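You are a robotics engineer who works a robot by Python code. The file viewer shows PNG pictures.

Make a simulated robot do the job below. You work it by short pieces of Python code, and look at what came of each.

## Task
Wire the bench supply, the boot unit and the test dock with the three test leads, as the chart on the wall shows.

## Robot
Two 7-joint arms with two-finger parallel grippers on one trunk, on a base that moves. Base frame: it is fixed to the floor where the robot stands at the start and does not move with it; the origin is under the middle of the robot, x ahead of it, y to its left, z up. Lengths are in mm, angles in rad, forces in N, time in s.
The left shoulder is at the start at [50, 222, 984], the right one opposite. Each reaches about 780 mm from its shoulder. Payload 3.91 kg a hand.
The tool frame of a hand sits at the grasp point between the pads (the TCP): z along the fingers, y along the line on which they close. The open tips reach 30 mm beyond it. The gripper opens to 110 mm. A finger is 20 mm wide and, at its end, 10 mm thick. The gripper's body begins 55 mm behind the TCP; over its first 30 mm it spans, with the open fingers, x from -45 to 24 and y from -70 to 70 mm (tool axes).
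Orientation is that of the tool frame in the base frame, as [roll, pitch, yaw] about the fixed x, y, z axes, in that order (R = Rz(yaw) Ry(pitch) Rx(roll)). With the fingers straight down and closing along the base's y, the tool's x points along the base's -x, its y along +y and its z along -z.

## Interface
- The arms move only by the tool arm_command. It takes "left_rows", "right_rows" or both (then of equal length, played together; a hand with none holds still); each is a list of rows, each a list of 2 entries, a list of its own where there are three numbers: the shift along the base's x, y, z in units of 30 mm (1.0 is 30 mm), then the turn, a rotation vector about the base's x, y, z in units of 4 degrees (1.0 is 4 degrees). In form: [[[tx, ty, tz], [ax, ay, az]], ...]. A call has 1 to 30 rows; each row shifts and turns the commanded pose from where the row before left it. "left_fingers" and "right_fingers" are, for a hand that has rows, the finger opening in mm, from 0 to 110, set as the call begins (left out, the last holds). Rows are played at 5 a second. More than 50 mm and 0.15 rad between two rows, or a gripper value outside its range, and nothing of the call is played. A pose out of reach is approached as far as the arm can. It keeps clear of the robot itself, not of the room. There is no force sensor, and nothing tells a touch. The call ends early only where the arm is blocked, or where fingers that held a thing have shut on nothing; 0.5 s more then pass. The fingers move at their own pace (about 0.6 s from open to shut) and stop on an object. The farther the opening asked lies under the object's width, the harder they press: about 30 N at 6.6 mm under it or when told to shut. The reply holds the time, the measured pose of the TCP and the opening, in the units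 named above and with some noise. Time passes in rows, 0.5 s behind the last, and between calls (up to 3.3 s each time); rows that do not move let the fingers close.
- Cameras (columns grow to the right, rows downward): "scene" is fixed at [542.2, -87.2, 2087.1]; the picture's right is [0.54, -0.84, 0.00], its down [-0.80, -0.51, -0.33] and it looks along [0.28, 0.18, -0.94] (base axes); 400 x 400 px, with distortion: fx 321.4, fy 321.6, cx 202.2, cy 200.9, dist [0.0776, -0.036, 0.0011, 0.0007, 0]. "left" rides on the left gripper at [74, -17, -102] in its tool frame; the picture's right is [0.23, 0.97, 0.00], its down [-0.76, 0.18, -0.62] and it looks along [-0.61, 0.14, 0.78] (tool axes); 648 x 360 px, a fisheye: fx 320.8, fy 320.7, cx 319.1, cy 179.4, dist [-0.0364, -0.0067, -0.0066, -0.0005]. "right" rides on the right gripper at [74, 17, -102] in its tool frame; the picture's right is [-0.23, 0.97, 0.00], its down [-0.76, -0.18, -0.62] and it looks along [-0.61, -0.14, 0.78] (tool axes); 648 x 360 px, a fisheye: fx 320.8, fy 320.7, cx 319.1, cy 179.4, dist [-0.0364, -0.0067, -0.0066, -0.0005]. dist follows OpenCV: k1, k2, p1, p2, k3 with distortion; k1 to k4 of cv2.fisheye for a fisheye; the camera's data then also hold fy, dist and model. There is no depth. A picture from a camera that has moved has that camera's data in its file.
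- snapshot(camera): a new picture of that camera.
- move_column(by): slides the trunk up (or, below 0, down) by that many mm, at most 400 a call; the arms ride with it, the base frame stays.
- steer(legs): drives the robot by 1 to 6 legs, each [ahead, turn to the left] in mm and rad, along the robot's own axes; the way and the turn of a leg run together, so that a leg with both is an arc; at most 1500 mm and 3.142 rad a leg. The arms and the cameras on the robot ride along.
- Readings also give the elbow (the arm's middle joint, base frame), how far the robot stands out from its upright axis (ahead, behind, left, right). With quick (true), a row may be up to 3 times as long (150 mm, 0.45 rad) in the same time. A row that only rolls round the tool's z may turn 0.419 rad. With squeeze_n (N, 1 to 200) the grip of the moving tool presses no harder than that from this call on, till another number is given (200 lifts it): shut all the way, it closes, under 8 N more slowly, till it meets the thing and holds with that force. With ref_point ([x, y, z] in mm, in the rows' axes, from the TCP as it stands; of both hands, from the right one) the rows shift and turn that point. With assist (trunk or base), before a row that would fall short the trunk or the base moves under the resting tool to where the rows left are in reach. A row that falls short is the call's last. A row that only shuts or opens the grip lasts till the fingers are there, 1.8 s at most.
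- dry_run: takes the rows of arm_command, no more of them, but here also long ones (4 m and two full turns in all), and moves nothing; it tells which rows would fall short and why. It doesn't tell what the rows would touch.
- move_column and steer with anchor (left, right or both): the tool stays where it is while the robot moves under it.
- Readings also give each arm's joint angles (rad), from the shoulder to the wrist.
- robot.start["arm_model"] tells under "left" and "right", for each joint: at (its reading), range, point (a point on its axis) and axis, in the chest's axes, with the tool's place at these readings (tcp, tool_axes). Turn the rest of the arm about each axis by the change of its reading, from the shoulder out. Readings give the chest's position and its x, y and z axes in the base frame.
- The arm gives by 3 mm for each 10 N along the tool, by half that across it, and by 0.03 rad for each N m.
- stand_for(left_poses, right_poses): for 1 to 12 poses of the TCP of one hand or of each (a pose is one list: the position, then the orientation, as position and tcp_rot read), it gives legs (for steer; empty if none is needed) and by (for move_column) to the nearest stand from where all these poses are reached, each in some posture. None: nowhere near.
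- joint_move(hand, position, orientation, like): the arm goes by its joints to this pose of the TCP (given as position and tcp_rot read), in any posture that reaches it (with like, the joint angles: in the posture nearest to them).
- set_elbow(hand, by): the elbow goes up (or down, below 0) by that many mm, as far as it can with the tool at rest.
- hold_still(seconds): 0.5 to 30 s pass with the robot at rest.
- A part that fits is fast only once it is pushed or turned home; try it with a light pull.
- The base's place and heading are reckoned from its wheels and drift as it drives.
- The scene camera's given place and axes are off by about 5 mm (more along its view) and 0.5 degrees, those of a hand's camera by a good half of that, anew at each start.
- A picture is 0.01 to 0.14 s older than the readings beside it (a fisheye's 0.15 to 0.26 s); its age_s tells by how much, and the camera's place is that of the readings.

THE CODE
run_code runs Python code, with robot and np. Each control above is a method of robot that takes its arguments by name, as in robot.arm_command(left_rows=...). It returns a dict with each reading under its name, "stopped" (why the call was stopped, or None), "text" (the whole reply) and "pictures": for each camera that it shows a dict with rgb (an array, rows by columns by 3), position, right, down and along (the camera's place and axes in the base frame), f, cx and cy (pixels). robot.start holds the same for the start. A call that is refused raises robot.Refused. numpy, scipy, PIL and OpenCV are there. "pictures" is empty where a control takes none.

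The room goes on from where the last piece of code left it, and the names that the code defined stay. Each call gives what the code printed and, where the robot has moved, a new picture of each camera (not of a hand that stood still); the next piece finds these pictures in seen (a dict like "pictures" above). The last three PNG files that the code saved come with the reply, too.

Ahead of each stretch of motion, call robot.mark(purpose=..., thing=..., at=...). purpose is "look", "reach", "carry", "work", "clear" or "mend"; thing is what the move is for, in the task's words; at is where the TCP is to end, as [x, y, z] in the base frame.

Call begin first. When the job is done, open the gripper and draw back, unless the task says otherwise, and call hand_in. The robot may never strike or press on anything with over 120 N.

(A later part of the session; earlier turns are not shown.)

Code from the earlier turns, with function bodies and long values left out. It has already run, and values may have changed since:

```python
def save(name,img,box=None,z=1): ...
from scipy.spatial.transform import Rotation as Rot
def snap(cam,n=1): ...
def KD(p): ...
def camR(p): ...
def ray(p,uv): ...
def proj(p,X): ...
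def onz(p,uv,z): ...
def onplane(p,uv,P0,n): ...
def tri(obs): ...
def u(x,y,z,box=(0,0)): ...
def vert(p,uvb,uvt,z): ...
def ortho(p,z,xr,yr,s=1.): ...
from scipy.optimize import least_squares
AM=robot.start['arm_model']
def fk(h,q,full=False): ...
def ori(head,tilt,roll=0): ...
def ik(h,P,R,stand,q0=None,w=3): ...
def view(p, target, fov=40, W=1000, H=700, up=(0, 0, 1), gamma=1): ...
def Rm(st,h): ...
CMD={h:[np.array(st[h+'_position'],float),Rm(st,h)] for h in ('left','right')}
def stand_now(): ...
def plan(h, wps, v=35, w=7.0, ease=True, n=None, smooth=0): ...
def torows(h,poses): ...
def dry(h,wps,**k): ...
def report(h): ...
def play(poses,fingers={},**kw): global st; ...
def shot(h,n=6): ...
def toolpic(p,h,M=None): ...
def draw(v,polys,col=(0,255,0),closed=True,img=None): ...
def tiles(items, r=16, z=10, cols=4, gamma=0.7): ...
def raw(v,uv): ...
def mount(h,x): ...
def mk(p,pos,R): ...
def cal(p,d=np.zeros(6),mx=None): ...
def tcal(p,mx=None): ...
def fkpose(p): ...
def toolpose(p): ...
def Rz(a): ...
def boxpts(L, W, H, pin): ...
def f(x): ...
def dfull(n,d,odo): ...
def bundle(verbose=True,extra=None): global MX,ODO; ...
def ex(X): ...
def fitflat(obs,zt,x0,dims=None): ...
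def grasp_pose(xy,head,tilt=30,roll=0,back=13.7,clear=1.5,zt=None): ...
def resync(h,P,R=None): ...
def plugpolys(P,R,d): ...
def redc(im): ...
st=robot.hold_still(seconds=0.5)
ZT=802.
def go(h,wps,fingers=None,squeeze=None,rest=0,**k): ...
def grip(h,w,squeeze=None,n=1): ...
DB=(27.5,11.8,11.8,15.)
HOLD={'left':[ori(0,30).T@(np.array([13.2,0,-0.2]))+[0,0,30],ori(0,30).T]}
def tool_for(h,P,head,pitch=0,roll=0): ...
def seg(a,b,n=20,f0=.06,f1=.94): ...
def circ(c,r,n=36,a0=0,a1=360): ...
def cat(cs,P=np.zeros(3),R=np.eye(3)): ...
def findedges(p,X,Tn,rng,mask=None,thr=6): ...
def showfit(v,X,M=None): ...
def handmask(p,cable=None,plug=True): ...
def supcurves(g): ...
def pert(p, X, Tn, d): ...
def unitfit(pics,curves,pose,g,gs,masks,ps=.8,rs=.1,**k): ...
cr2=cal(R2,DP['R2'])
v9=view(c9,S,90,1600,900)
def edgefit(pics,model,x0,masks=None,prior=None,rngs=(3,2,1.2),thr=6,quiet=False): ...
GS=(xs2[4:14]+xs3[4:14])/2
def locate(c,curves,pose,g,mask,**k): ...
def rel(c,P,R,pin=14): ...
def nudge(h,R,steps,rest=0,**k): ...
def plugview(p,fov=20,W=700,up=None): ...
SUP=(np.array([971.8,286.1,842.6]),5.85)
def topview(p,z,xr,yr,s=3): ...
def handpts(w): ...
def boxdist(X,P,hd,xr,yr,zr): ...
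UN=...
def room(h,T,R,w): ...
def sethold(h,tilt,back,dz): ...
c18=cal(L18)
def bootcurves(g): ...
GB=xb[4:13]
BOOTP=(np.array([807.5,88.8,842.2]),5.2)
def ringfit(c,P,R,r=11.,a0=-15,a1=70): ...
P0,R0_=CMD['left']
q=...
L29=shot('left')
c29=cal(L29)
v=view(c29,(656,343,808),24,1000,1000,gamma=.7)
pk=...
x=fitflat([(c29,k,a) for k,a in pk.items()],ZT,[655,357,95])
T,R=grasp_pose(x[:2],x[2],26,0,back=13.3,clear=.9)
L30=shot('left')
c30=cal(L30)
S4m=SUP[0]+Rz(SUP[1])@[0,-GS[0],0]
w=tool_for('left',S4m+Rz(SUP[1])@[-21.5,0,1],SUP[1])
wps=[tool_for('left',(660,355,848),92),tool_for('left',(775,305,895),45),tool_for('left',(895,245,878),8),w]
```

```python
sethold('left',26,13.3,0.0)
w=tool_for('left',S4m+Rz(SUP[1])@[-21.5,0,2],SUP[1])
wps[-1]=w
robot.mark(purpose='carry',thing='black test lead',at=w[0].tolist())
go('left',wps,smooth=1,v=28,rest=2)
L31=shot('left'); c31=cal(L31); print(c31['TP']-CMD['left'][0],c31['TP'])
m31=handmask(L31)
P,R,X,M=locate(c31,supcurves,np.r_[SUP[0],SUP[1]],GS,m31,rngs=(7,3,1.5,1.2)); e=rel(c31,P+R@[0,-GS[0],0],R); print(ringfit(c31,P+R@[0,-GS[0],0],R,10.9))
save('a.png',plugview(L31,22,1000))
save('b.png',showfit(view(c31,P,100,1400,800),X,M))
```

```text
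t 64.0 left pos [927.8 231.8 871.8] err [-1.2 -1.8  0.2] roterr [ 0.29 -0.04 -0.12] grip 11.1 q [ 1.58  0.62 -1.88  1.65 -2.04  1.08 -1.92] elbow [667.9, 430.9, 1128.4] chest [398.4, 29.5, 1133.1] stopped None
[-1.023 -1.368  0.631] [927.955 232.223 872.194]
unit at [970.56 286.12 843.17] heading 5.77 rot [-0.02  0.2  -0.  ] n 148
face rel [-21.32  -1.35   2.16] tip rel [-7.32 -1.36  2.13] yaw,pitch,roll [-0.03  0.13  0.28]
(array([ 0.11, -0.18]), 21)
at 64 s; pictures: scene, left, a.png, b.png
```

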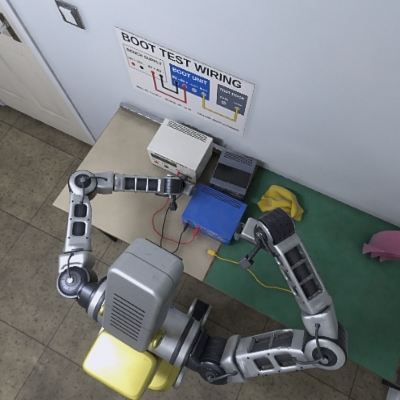

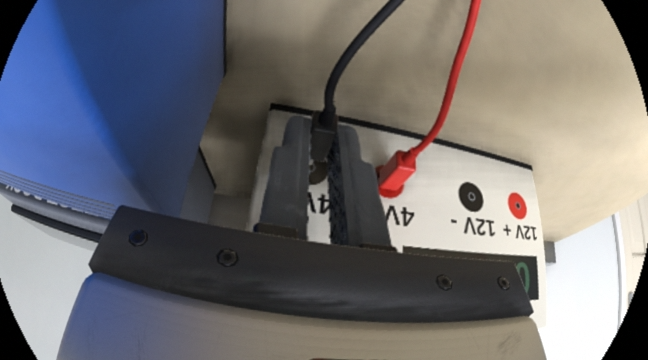

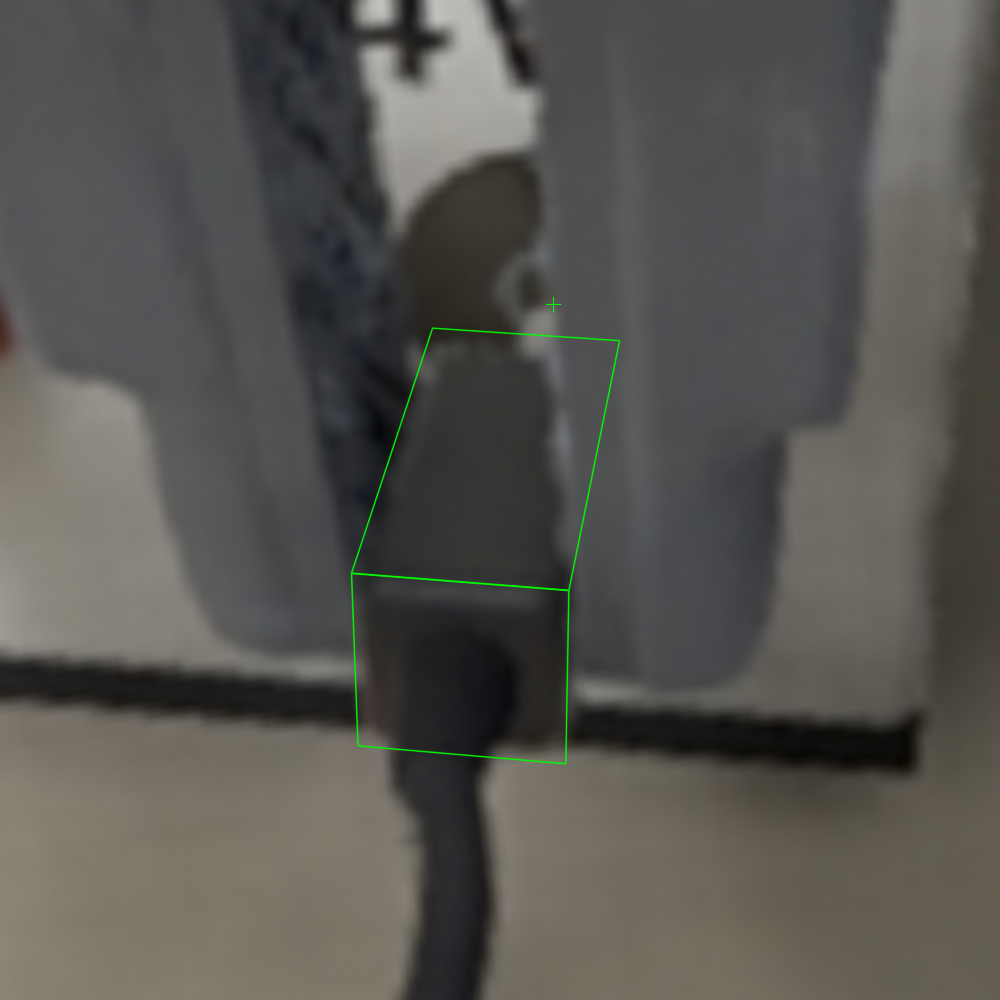

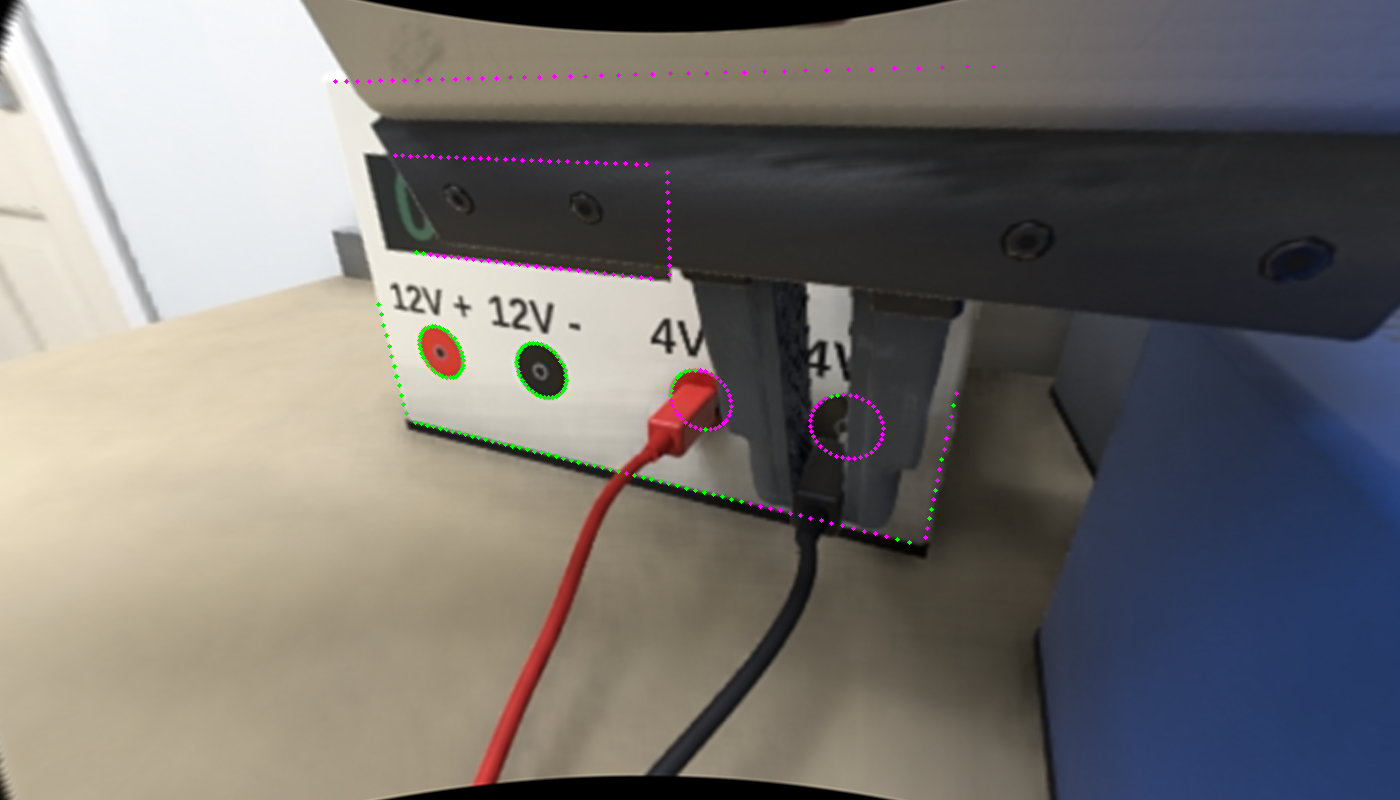

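```python
HS=5.8
robot.mark(purpose='work',thing='black test lead',at=(CMD['left'][0]+Rz(HS)@[20,1.2,-1.1]).tolist())
nudge('left',Rz(HS),[(s,1.2,-1.1) for s in (2.5,5,8,11,14,16)],rest=2)
def chk_sup(oy):
    p=shot('left'); c=cal(p); print(c['TP']-CMD['left'][0],c['TP'])
    P,R,X,M=locate(c,supcurves,np.r_[SUP[0],SUP[1]],GS,m31,rngs=(7,3,1.5,1.2)); return p,rel(c,P+R@[0,oy,0],R)
L32,e=chk_sup(-GS[0])
if e[0]>-9.5:
    nudge('left',Rz(HS),[(s,0,0) for s in (3,6,9,11.5)],rest=2)
    L33,e=chk_sup(-GS[0])
    save('a.png',np.hstack([plugview(L32,22),plugview(L33,22)]))
else: save('a.png',plugview(L32,22))
```

```text
t 65.6 left pos [942.3 235.3 870.9] err [-2.5 -1.1  0.4] roterr [ 0.07  0.11 -0.39] grip 11.1 q [ 1.57  0.6  -1.87  1.58 -2.    1.05 -1.98] elbow [670.9, 428.4, 1127.2] chest [398.2, 29.2, 1133.1] stopped None
[-2.144 -1.774  0.617] [942.63  234.627 871.081]
unit at [971.7  285.69 842.88] heading 5.99 rot [-0.04  0.16 -0.  ] n 162
face rel [-7.82 -0.11  1.24] tip rel [ 6.18 -0.24  1.18] yaw,pitch,roll [-0.55  0.24  0.03]
t 66.9 left pos [949.6 235.  871. ] err [-6.6 -2.6  0.5] roterr [ 0.02  0.68 -0.39] grip 11.1 q [ 1.57  0.58 -1.87  1.53 -1.98  1.05 -2.02] elbow [674.3, 424.4, 1126.4] chest [397.9, 29.2, 1133.2] stopped None
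[-6.514 -2.227  0.758] [949.701 235.338 871.222]
unit at [971.53 285.51 842.86] heading 5.91 rot [ 0.    0.19 -0.  ] n 194
face rel [-0.77  0.05  1.06] tip rel [13.23 -0.05  0.84] yaw,pitch,roll [-0.44  0.9   0.11]
at 67 s; pictures: scene, left, a.png
```

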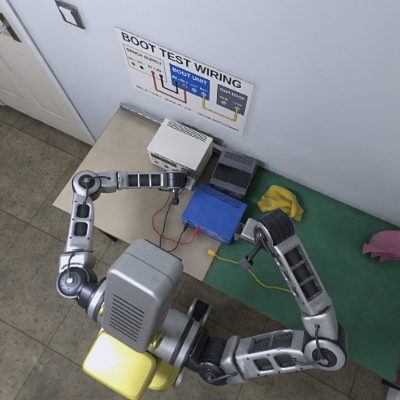

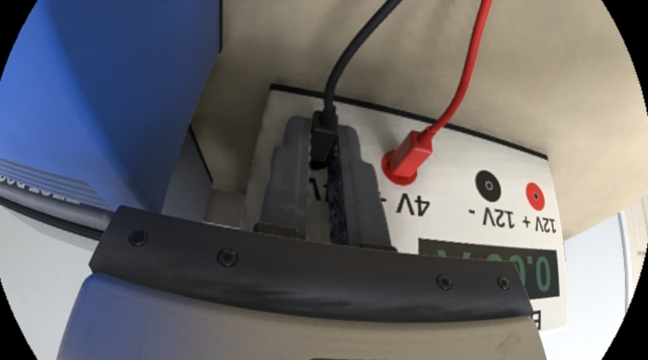

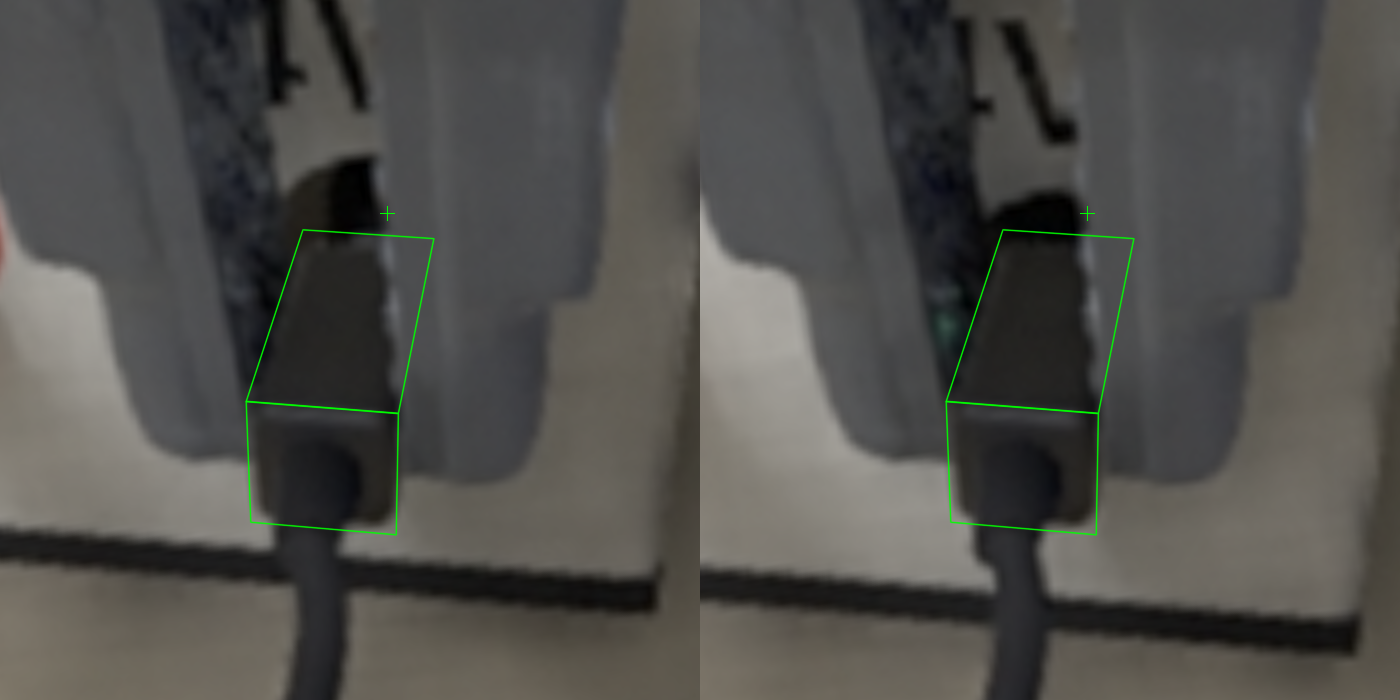

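```python
e0=e.copy()
nudge('left',Rz(HS),[(-4,0,0),(-7,0,0),(-8.4,0,0)],rest=2)
L34,e=chk_sup(-GS[0])
if abs(e[0]-e0[0])<.4:
    P0,R0_=CMD['left']
    wps=[(P0+[-18,2,38],R0_),((790,300,1010),ori(-12,18))]
    robot.mark(purpose='clear',thing='black test lead',at=[790,300,1010])
    grip('left',25)
    go('left',wps,smooth=.8,v=32,rest=2)
    L35=shot('left'); c35=cal(L35)
    save('a.png',view(c35,(950,220,850),95,1600,1000)['rgb'])
S5=snap('scene',6); save('b.png',topview(S5,808,(560,1200),(-520,420),1.6))
```

```text
t 68.0 left pos [949.1 235.2 870.5] err [ 1.2 -1.5  0. ] roterr [-0.1  -0.37 -0.61] grip 11.1 q [ 1.57  0.59 -1.87  1.55 -2.    1.04 -1.99] elbow [671.1, 426.7, 1125.1] chest [398.8, 28.9, 1134.1] stopped None
[ 1.612 -1.739  0.227] [949.471 234.976 870.691]
unit at [971.84 284.91 842.92] heading 5.77 rot [0.08 0.28 0.  ] n 197
face rel [-0.69  0.14  0.86] tip rel [13.31  0.01  0.86] yaw,pitch,roll [-0.51 -0.03 -0.02]
t 68.7 left pos [946.5 237.1 870.2] err [-1.4  0.4 -0.3] roterr [ 0.34  0.02 -0.15] grip 24.9 q [ 1.57  0.59 -1.87  1.56 -2.01  1.05 -1.98] elbow [670.5, 428.7, 1127.5] chest [398.4, 29.2, 1134.1] stopped None
t 71.5 left pos [ 787.1  304.9 1009.7] err [-2.9  4.9 -0.3] roterr [ 0.06 -0.41 -0.19] grip 24.9 q [ 1.91  1.16 -1.75  2.16 -1.59  1.36 -2.43] elbow [533.8, 528.2, 1177.9] chest [398.4, 29.2, 1134.5] stopped None
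at 71 s; pictures: scene, left, a.png, b.png
```

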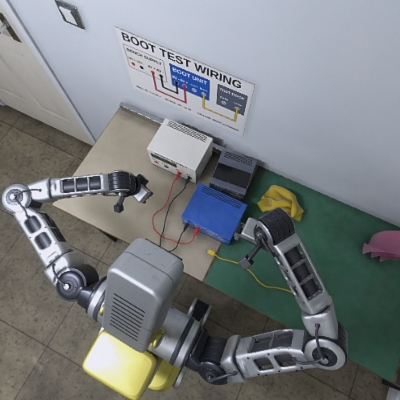

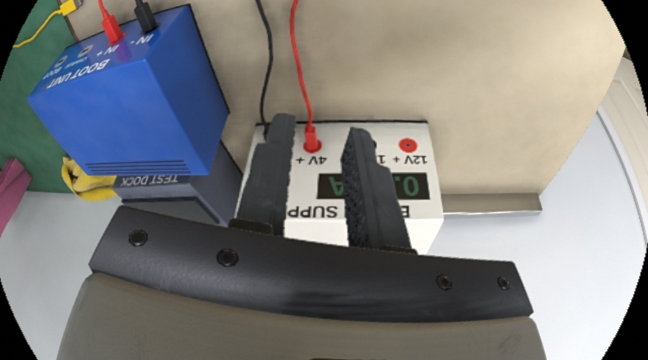

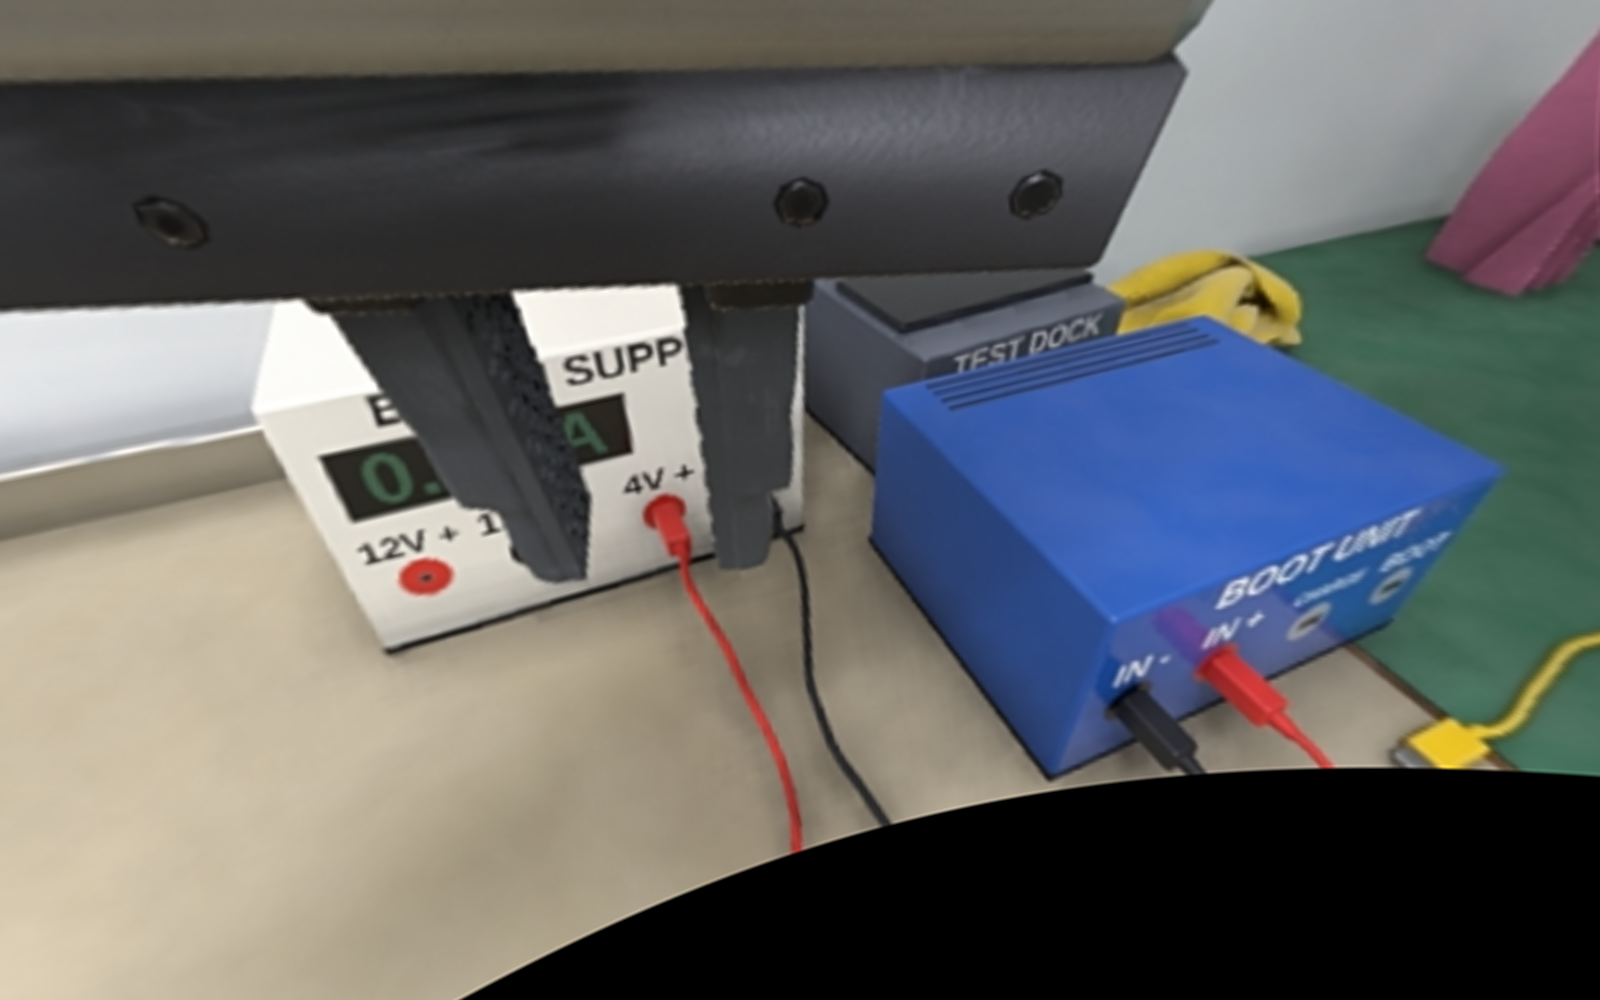

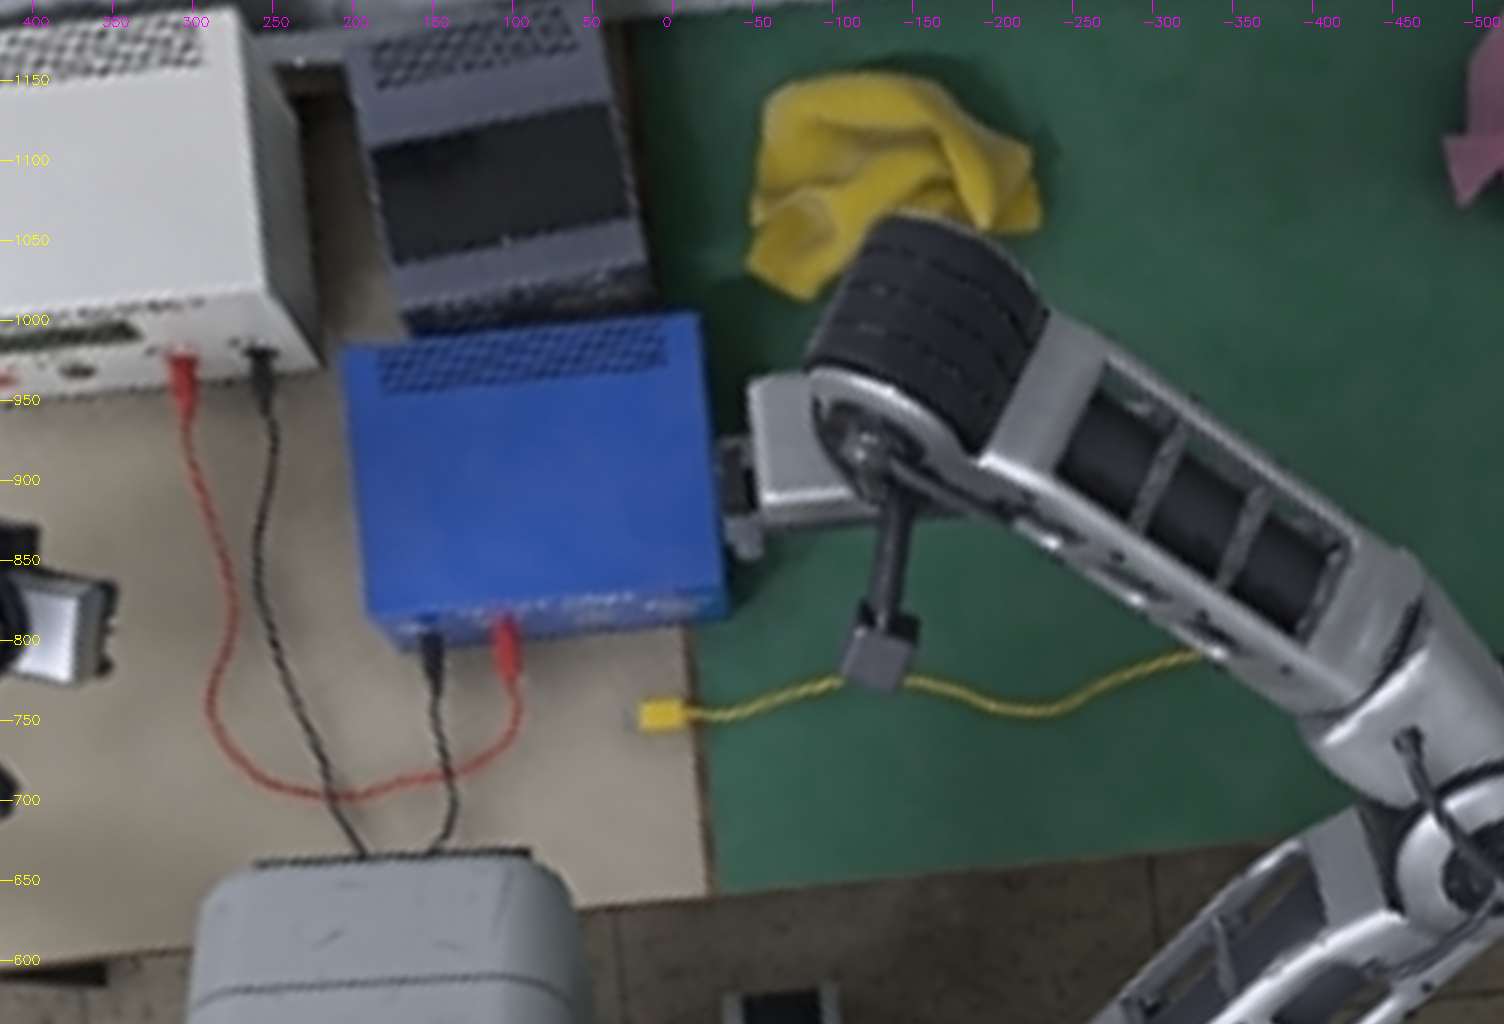

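```python
vy=view(c18,(757,-3,806),26,1200,700,gamma=.9); save('a.png',vy['rgb'])
vd=view(c35,(990,80,880),45,1300,900,gamma=.75); save('b.png',vd['rgb'])
vr=view(cr2,(1000,-30,860),35,1200,900,gamma=.7); save('c.png',vr['rgb'])
q=st['right_joint angles']
for tl in (6,12):
  for n,P,hd,r in [('yelL',(757,-4,804),93,-3),('BOOT',(803,-18,840),5,0),('yelR',(790,-470,804),-85,0),('dock',(985,35,840),12,0)]:
    R=ori(hd,tl,r); qq,e,m,el=ik('right',np.array(P)-30*R[:,2],R,stand_now(),[1.5,.5,-1.9,2,-2,1.2,-1.8]); print(tl,n,qq.round(2),round(e,1),round(m,2),el.round(),R[:,2])
```

```text
6 yelL [ 1.97  0.25 -2.43  2.05 -1.61  0.64 -3.  ] 1.4 0.0 [ 747. -224. 1234.] [ 0.047  0.107 -0.993]
6 BOOT [ 1.55  0.53 -1.81  1.95 -1.79  1.33 -1.69] 0.0 0.57 [ 744. -299. 1124.] [ 0.104  0.009 -0.995]
6 yelR [ 0.61  1.54 -0.96  1.65 -1.74  1.24 -1.42] 0.0 0.76 [ 518. -481. 1120.] [ 0.009 -0.104 -0.995]
6 dock [ 1.48  0.11 -1.69  0.89 -1.63  1.33 -2.47] 0.0 0.51 [ 764. -175. 1104.] [ 0.102  0.022 -0.995]
12 yelL [ 2.01  0.27 -2.51  2.08 -1.65  0.47 -3.  ] 0.9 0.0 [ 742. -233. 1242.] [ 0.04   0.21  -0.977]
12 BOOT [ 1.55  0.55 -1.83  2.03 -1.92  1.33 -1.59] 0.0 0.48 [ 743. -302. 1124.] [ 0.207  0.018 -0.978]
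12 yelR [ 0.68  1.53 -1.03  1.72 -1.87  1.28 -1.31] 0.0 0.73 [ 521. -481. 1118.] [ 0.018 -0.207 -0.978]
12 dock [ 1.49  0.19 -1.71  1.07 -1.72  1.24 -2.34] 0.0 0.59 [ 765. -198. 1106.] [ 0.203  0.043 -0.978]
at 71 s; pictures: a.png, b.png, c.png
```

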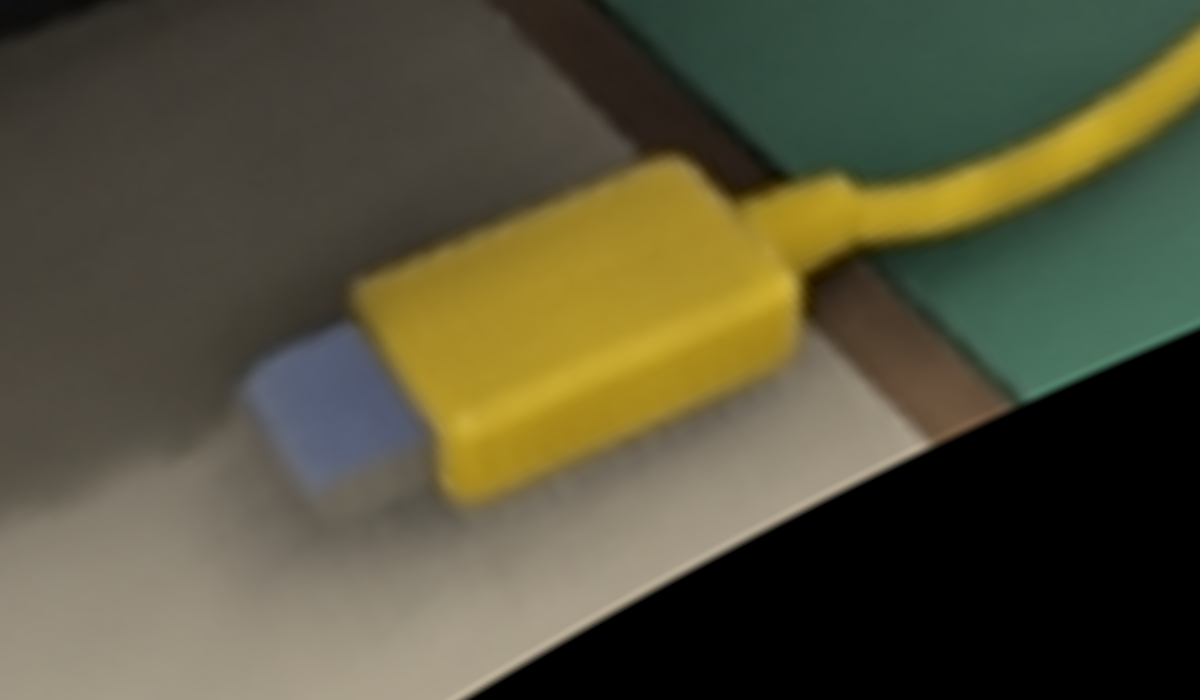

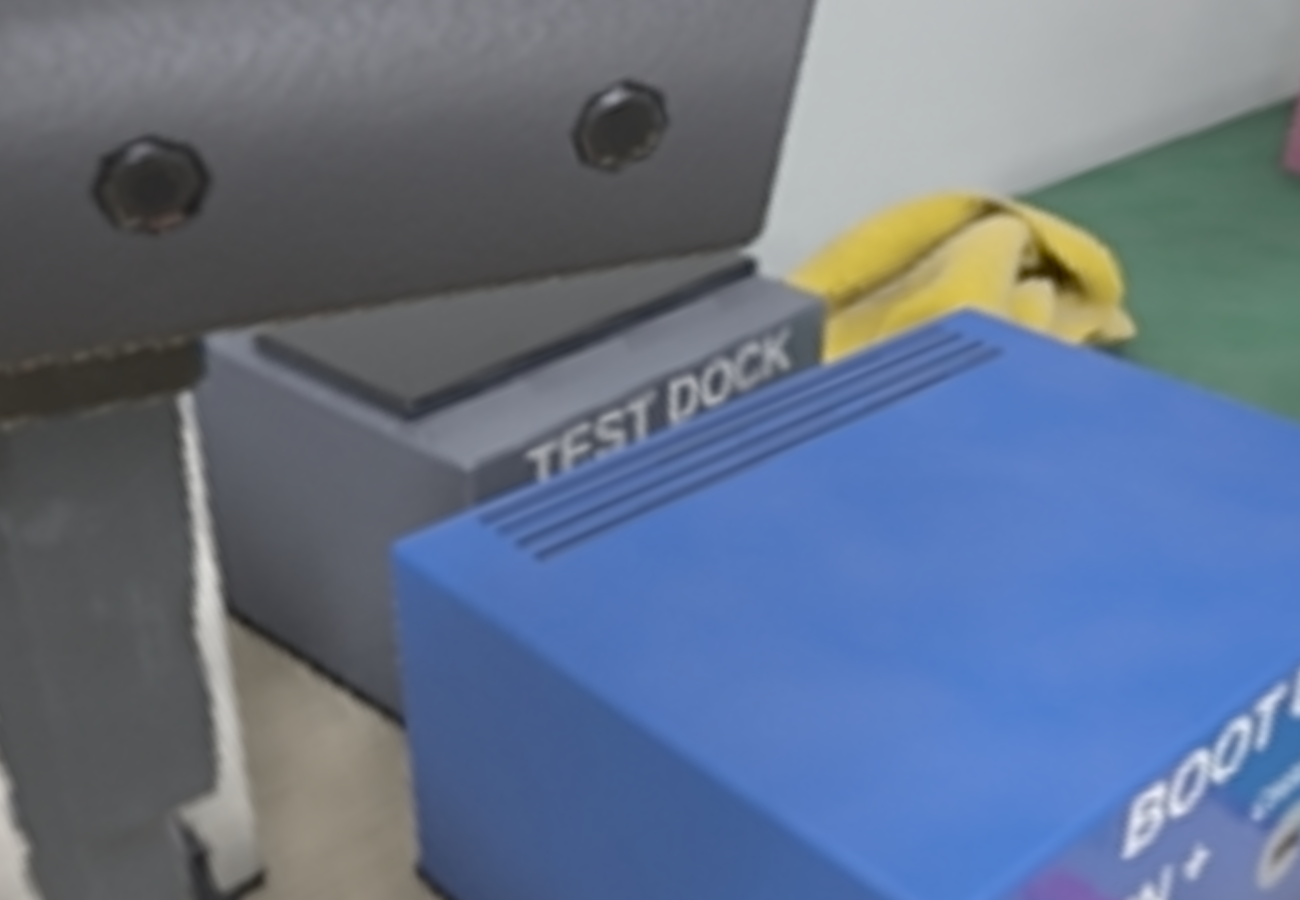

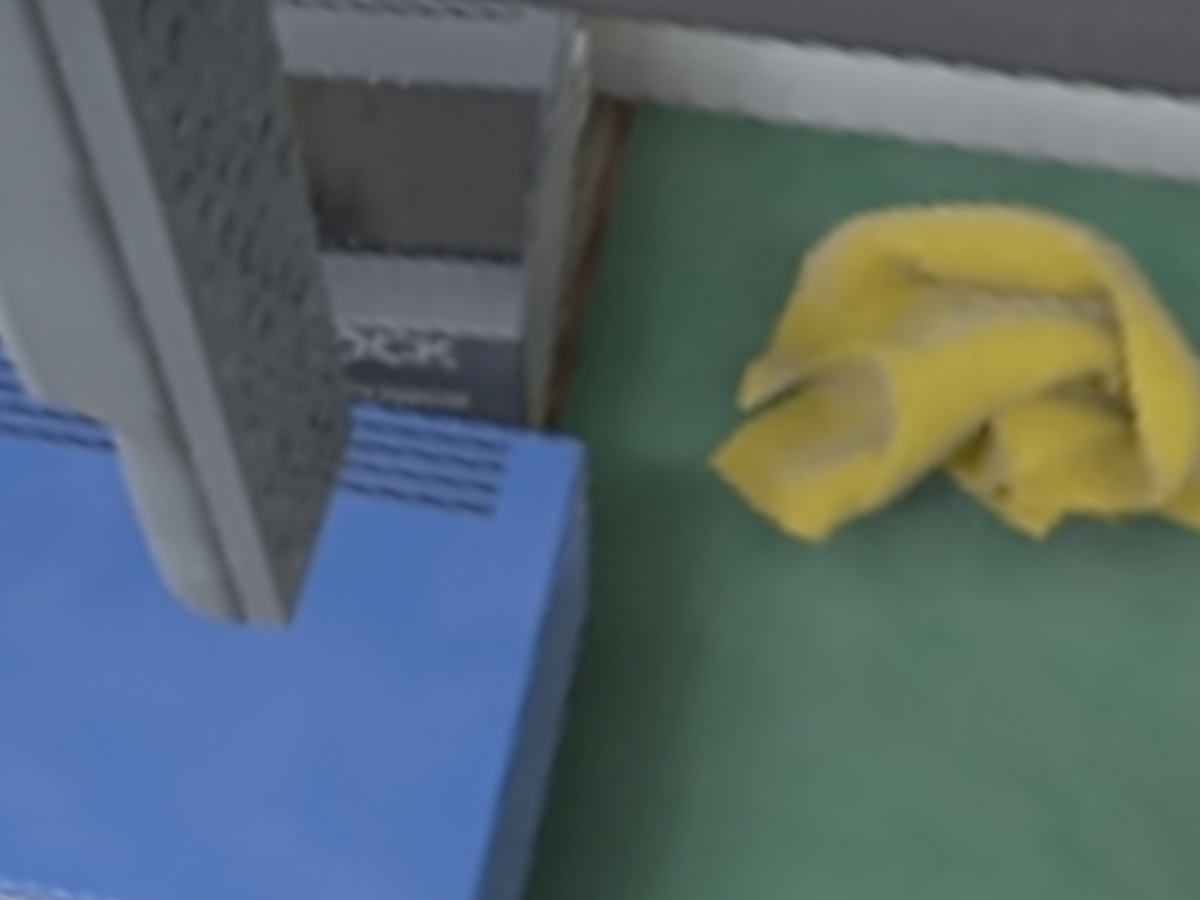

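```python
pk={k:raw(vy,a) for k,a in dict(TFR=(345,286),TBR=(678,147),TBL=(802,276),TFL=(452,430),BFL=(462,510),BBL=(800,355)).items()}
def f(x):
    b=boxpts(*x[3:6],0); return np.concatenate([proj(c18,np.r_[x[:2],ZT+x[5]/2]+Rz(x[2])@b[k])-a for k,a in pk.items()])
s=least_squares(f,[756,10,93,27,18,8]); print(s.x,s.fun.round(1)); YL=s.x
for a in [(243,385),(315,495)]: print(Rz(YL[2]).T@(onz(vy,np.array(a),ZT+YL[5]/2+2)-np.r_[YL[:2],0]))
print('dockTFR',tri([(vd,np.array([826,297])),(vr,np.array([522,337]))]))
print('dockTFL',tri([(vd,np.array([469,469])),(v9,np.array([1468,254]))]),onz(vd,np.array([469,469]),899),onz(vd,np.array([826,297]),899),onz(vr,np.array([522,337]),899))
print('dock left foot',onz(vd,np.array([232,617]),802),onz(vd,np.array([402,727]),802),onz(v9,np.array([1122,381]),802),onz(v9,np.array([1252,528]),802))
print('bootTBR',tri([(vd,np.array([969,306])),(vr,np.array([585,440]))]),onz(vd,np.array([969,306]),899),onz(vr,np.array([585,440]),899),'TBL',onz(vd,np.array([390,545]),899),onz(v9,np.array([1210,643]),802))
print('cloth',[onz(vr,np.array(a),z).round() for a in [(710,460),(815,542),(742,405)] for z in (802,830)])
print('POWER label',onplane(vr,np.array([412,396]),onz(vr,np.array([522,337]),899),Rz(12)@[1,0,0]))
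def iks(h,P,R,n=14):
    rg=np.array(AM[h]['range']); rs=np.random.RandomState(0); out=[]
    for i in range(n):
        q,e,m,el=ik(h,P,R,stand_now(),rs.uniform(rg[:,0],rg[:,1]))
        if e<.6 and not any(np.abs(q-o[0]).max()<.3 for o in out): out.append((q,m,el))
    for q,m,el in out: print('  ',h,q.round(2),round(m,2),el.round())
for tl in (8,20,28):
    T,R=grasp_pose(YL[:2],YL[2],tl,-3); print(tl)
    for h in ('left','right'): iks(h,T,R,8)
```

```text
[759.317  10.893  94.684  27.328  15.719   7.718] [ 0.4  0.2  0.  -0.2 -0.3 -0.1 -0.5 -0.1  0.1  0.2  0.2  0. ]
[  9.213  -4.656 807.859]
[  9.68    6.615 807.859]
dockTFR (array([1009.494,   -2.643,  898.219]), [array([2.2, 1.9]), array([-0.6, -2.9])])
dockTFL (array([981.993, 142.552, 897.896]), [array([-3.7, -0.4]), array([4.8, 1.5])]) [979.47  142.929 899.   ] [1009.656   -1.84   899.   ] [1007.98    -3.332  899.   ]
dock left foot [1096.56   166.605  802.   ] [1014.468  150.37   802.   ] [1110.357  172.144  802.   ] [1011.382  151.384  802.   ]
bootTBR (array([978.445, -31.834, 898.912]), [array([0.3, 0.3]), array([-0.1, -0.5])]) [978.522 -31.755 899.   ] [978.243 -31.915 899.   ] TBL [959.186 175.524 899.   ] [957.992 177.918 802.   ]
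cloth [array([1042.,  -57.,  802.]), array([1025.,  -60.,  830.]), array([1021., -100.,  802.]), array([1004., -101.,  830.]), array([1068.,  -62.,  802.]), array([1049.,  -65.,  830.])]
POWER label [1000.474   31.982  863.417]
8
   left [ 1.47 -0.06 -1.84  1.54 -1.71  1.45  0.07] 0.34 [ 725.  242. 1100.]
   left [ 0.97 -0.06 -1.33  1.54  0.88 -1.92  3.  ] 0.0 [678. 240. 972.]
   right [ 0.99  0.59 -1.33  2.04 -2.06  1.54  2.93] 0.07 [ 699. -317.  997.]
   right [ 1.28  0.61 -1.64  2.04  1.21 -1.32 -0.11] 0.48 [ 725. -319. 1059.]
20
   left [ 1.47 -0.23 -1.88  1.35 -1.64  1.62  0.03] 0.17 [ 719.  194. 1100.]
   right [ 0.78  0.69 -1.1   2.08 -2.05  1.42  2.76] 0.24 [ 658. -347.  969.]
   right [ 1.08  0.76 -1.45  2.08  1.19 -1.2  -0.28] 0.43 [ 687. -359. 1027.]
   right [ 0.68  0.64 -0.99  2.08  1.04 -1.5  -0.42] 0.43 [ 646. -338.  948.]
28
   right [ 0.85  0.81 -1.22  2.08 -1.93  1.16  2.71] 0.3 [ 653. -375.  995.]
   right [ 0.93  0.83 -1.31  2.09  1.23 -1.11 -0.41] 0.43 [ 660. -378. 1009.]
at 71 s; pictures: none, as the robot has not moved
```

```python
UN['boot']=(np.r_[BOOTP[0][:2],802],5.25,(0,160),(-135,73),(0,97))
UN['dock']=(np.array([1009,-2.6,802]),11.4,(0,160),(0,149),(0,97))
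UN['pad']=(np.array([1009,-2.6,802]),11.4,(22,100),(0,149),(0,104))
resync('left',c35['TP'],c35['TR'])
T,R=grasp_pose(YL[:2]+[-.5,0],YL[2],8,-4.5,back=14.5,clear=1.0)
wps=[((742,130,975),ori(48,10,-2)),((748,8,915),ori(90,8,-4.5)),(T+[-3,0,24],R)]
dry('left',wps+[(T,R)])
print([room('left',p,r,27)[0]['boot'] for p,r in plan('left',wps+[(T,R)],smooth=1,v=32)])
```

```text
every row is in reach
[[183.1, 135.1, 236.6], [171.4, 118.1, 222.6], [161.8, 102.1, 211.7], [154.7, 88.0, 204.2], [150.0, 76.5, 200.1], [146.6, 68.2, 197.7], [143.1, 62.8, 194.7], [139.5, 60.6, 191.0], [135.1, 58.8, 185.9], [128.3, 54.9, 177.2], [119.2, 48.8, 165.1], [109.0, 42.9, 152.0], [98.9, 38.9, 139.0], [88.9, 37.2, 126.2], [78.3, 38.2, 114.8], [60.9, 34.9, 99.6], [35.5, 32.9, 81.0], [9.1, 30.1, 64.1], [6.5, 28.2, 58.5]]
at 71 s; pictures: scene
```

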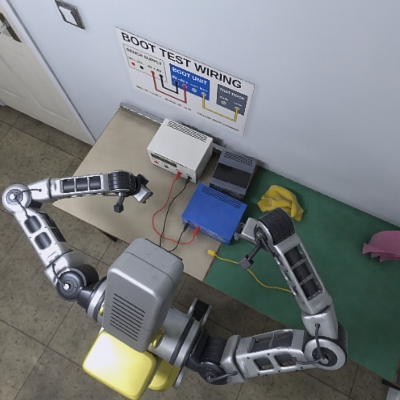

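```python
robot.mark(purpose='reach',thing='yellow test lead',at=T.tolist())
go('left',wps,fingers=28,smooth=1,v=32,rest=2)
L36=shot('left'); c36=cal(L36); print(c36['TP']-CMD['left'][0])
DY=(27.3,16,8,10.5)
v=view(c36,(760,-3,806),24,1000,1000); save('a.png',draw(v,plugpolys(np.r_[YL[:2],806],Rz(YL[2]),DY)))
```

```text
t 75.5 left pos [754.2 -10.6 859.5] err [-0.8 -2.7  1.5] roterr [-0.07  0.03  0.12] grip 27.9 q [ 1.61 -0.09 -1.89  1.59 -1.6   1.39  0.12] elbow [727.5, 234.2, 1140.5] chest [398.9, 30.4, 1134.3] stopped None
[ 0.488 -2.715  0.962]
at 76 s; pictures: scene, left, a.png
```

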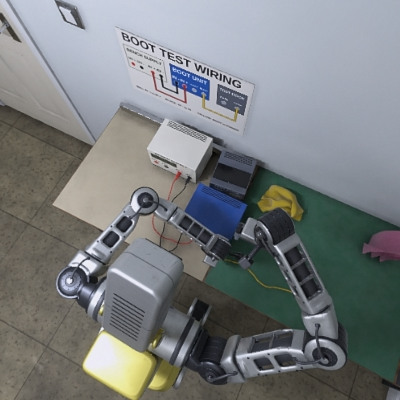

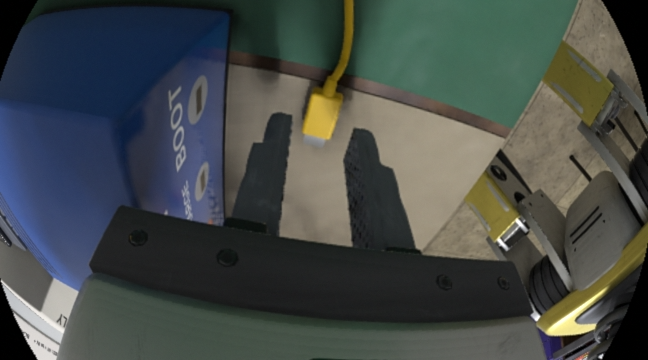

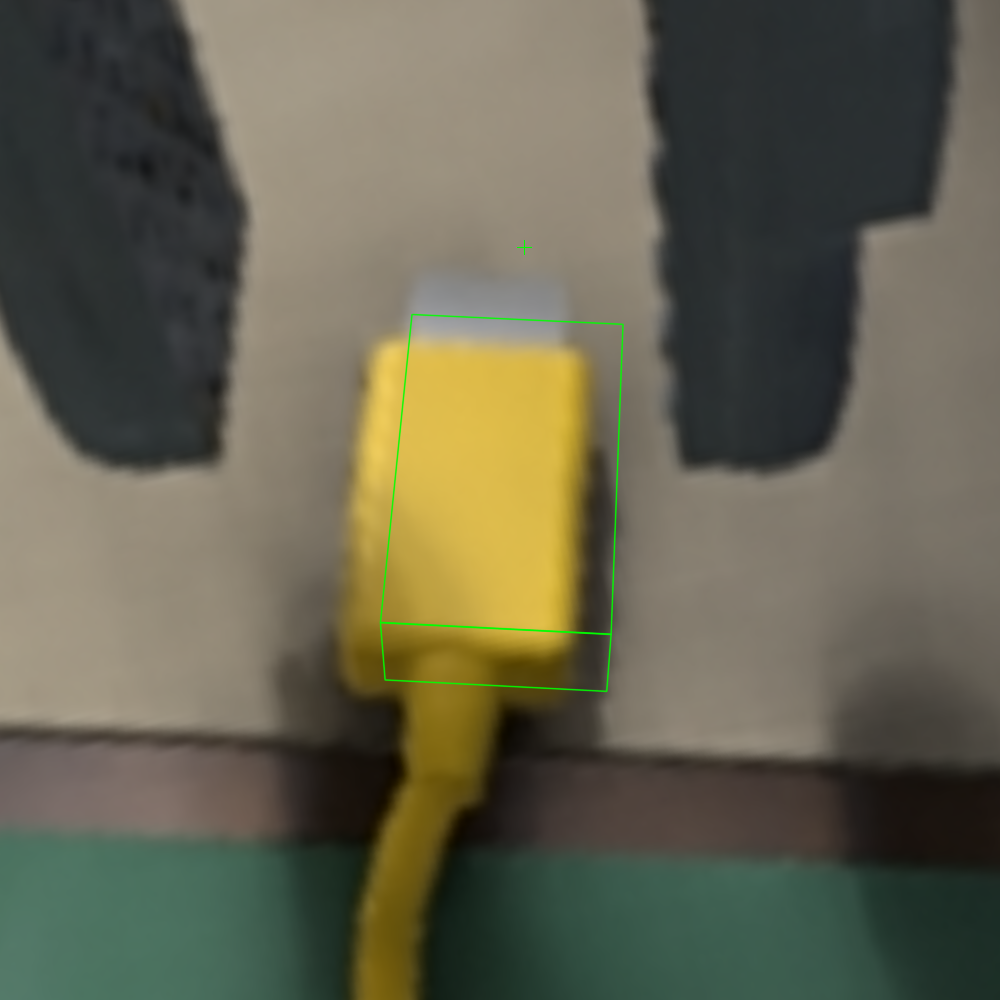

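```python
pk={k:raw(v,a) for k,a in dict(TFL=(372,339),TFR=(589,348),TBL=(339,634),TBR=(576,644),pin=(491,275),BBL=(346,696),BBR=(571,709)).items()}
x=fitflat([(c36,k,a) for k,a in pk.items()],ZT,[757,9,94.7])
print('boot foot',onz(c36,np.array([230,12.]),ZT),onz(c36,np.array([224,180.]),ZT))
T,R=grasp_pose(x[:2],x[2],8,-4.5,back=14.3,clear=.8)
resync('left',c36['TP'],c36['TR'])
print(T-CMD['left'][0],room('left',T,R,28))
robot.mark(purpose='reach',thing='yellow test lead',at=T.tolist())
go('left',[(T+[0,0,10],R),(T,R)],v=12)
grip('left',0)
L37=shot('left'); c37=cal(L37); print(c37['TP']-CMD['left'][0],c37['TP'])
sethold('left',8,14.3,4-.8-1.4)
DB0=DB; DB=DY
save('a.png',plugview(L37,22,1000))
```

```text
fit [757.073   7.471  94.664  25.655  16.232   8.918  10.319] res [-0.1  0.1 -0.1 -0.1 -0.   0.1  0.1 -0.1  0.2  0.   0.  -0.1 -0.1  0. ]
boot foot [818.255 -45.306 802.   ] [805.782  75.162 802.   ]
[  0.745  -0.507 -25.162] ({'boot': [8.5, 29.8, 61.3], 'sup': [251.2, 284.4, 347.6], 'dock': [194.2, 218.1, 236.0], 'pad': [216.2, 240.1, 257.2]}, 'lowest', -1.1)
t 76.6 left pos [754.7 -11.1 834.3] err [-1.6  0.   0.5] roterr [-0.19  0.08  0.09] grip 27.9 q [ 1.56 -0.1  -1.93  1.56 -1.64  1.35  0.12] elbow [724.4, 230.6, 1123.7] chest [398.9, 30.4, 1134.3] stopped None
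t 77.1 left pos [754.3  -9.8 834.9] err [-2.   1.3  1.1] roterr [-0.2   0.19  0.11] grip 16.4 q [ 1.56 -0.1  -1.93  1.56 -1.64  1.35  0.12] elbow [726.0, 233.0, 1126.9] chest [398.9, 30.4, 1134.3] stopped None
[-0.99   1.104  1.068] [755.261 -10.029 834.876]
at 77 s; pictures: scene, left, a.png
```

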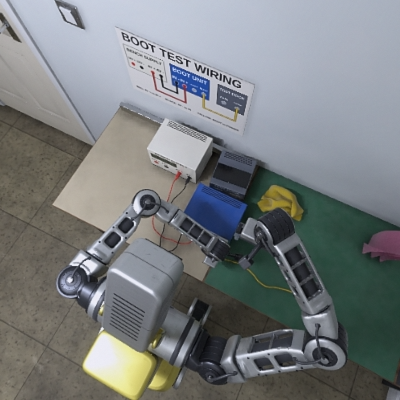

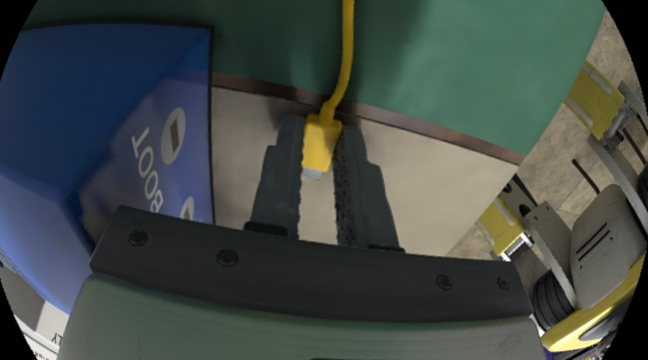

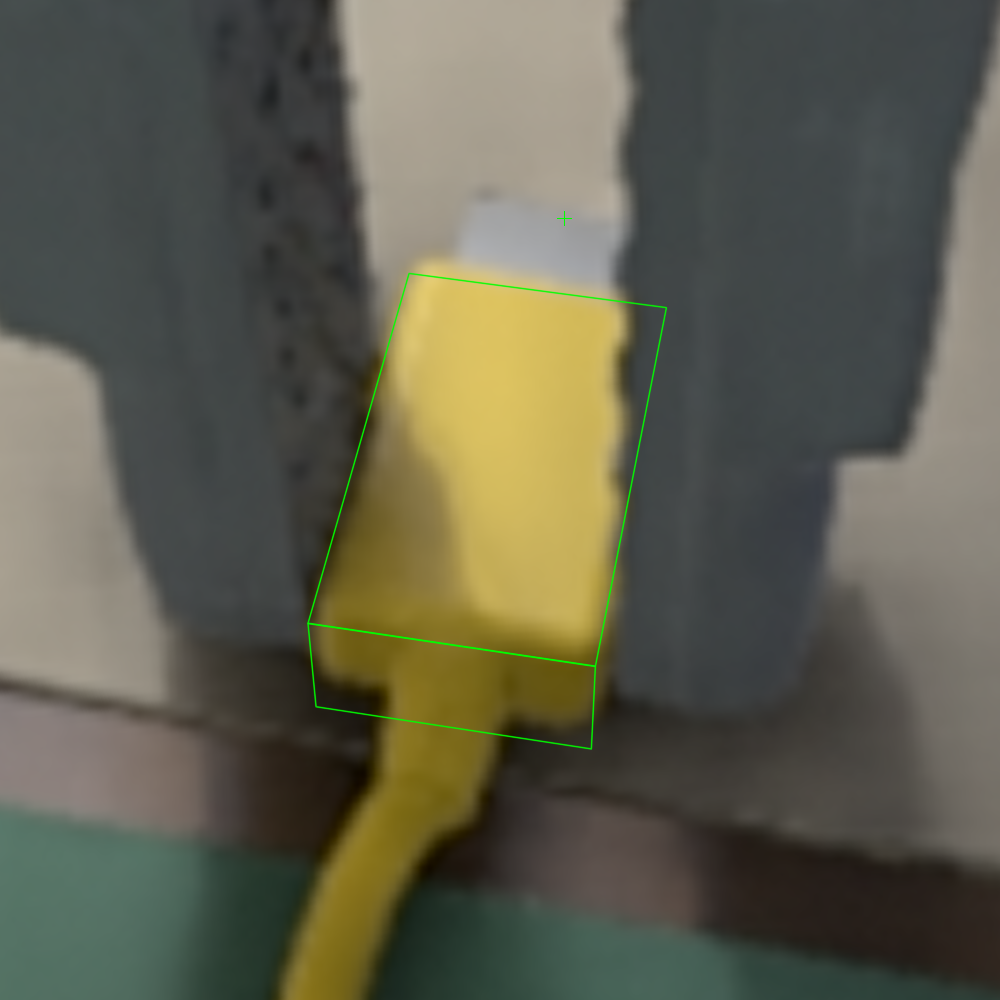

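```python
DY=DB=(26,17,9,10.3)
def sethold(h,tilt,back,dz,roll=0,dy=0,pitch=0,yaw=0):
    A=ori(0,tilt).T; HOLD[h]=[A@np.array([back,dy,dz])+[0,0,30],A@Rot.from_euler('ZYX',[yaw,pitch,roll],degrees=True).as_matrix()]
sethold('left',8,15.2,1.8,roll=2.5)
HB=5.25; SBo=BOOTP[0]+Rz(HB)@[0,GB[2],0]
w=tool_for('left',SBo+Rz(HB)@[-20,0,2],HB)
wps=[(CMD['left'][0]+[-3,0,32],CMD['left'][1]),tool_for('left',(775,-5,856),52),w]
print([room('left',p,r,17)[0]['boot'] for p,r in plan('left',wps,smooth=.8,v=20)])
robot.mark(purpose='carry',thing='yellow test lead',at=w[0].tolist())
go('left',wps,smooth=.8,v=20,rest=2)
L38=shot('left'); c38=cal(L38); print(c38['TP']-CMD['left'][0],c38['TP'])
m38=handmask(L38)
P,R,X,M=locate(c38,bootcurves,np.r_[BOOTP[0],5.2],GB,m38,thr=4,rngs=(7,3,1.5,1.2)); e=rel(c38,P+R@[0,GB[2],0],R,10.3)
save('a.png',plugview(L38,26,1200))
save('b.png',showfit(view(c38,SBo+[0,30,0],100,1400,800),X,M))
```

```text
[[9.4, 36.2, 65.1], [17.8, 37.4, 73.1], [26.0, 36.3, 83.9], [29.9, 34.3, 92.6], [33.2, 32.7, 100.9], [36.0, 31.4, 108.9], [38.9, 30.5, 116.5], [41.5, 29.9, 122.9], [42.2, 29.2, 126.6], [41.2, 28.4, 128.4], [40.1, 27.5, 129.6], [38.6, 26.5, 130.6], [37.1, 25.9, 131.4], [34.9, 25.5, 131.8], [30.9, 25.3, 132.0], [29.4, 25.3, 131.9]]
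t 80.8 left pos [778.3 -19.7 870.6] err [ 0.4 -0.2 -1.5] roterr [-0.15  0.01 -0.37] grip 16.4 q [ 1.63 -0.01 -1.88  1.66 -1.69  1.23 -1.44] elbow [727.7, 259.0, 1145.8] chest [398.9, 30.4, 1134.3] stopped None
[ 1.133 -0.861 -1.481] [779.04  -20.333 870.601]
unit at [807.63  88.04 841.81] heading 5.19 rot [ 0.19  0.2  -0.  ] n 163
face rel [-18.92  -0.37   0.56] tip rel [-8.62 -0.41  0.52] yaw,pitch,roll [-0.2   0.23  0.08]
at 81 s; pictures: scene, left, a.png, b.png
```

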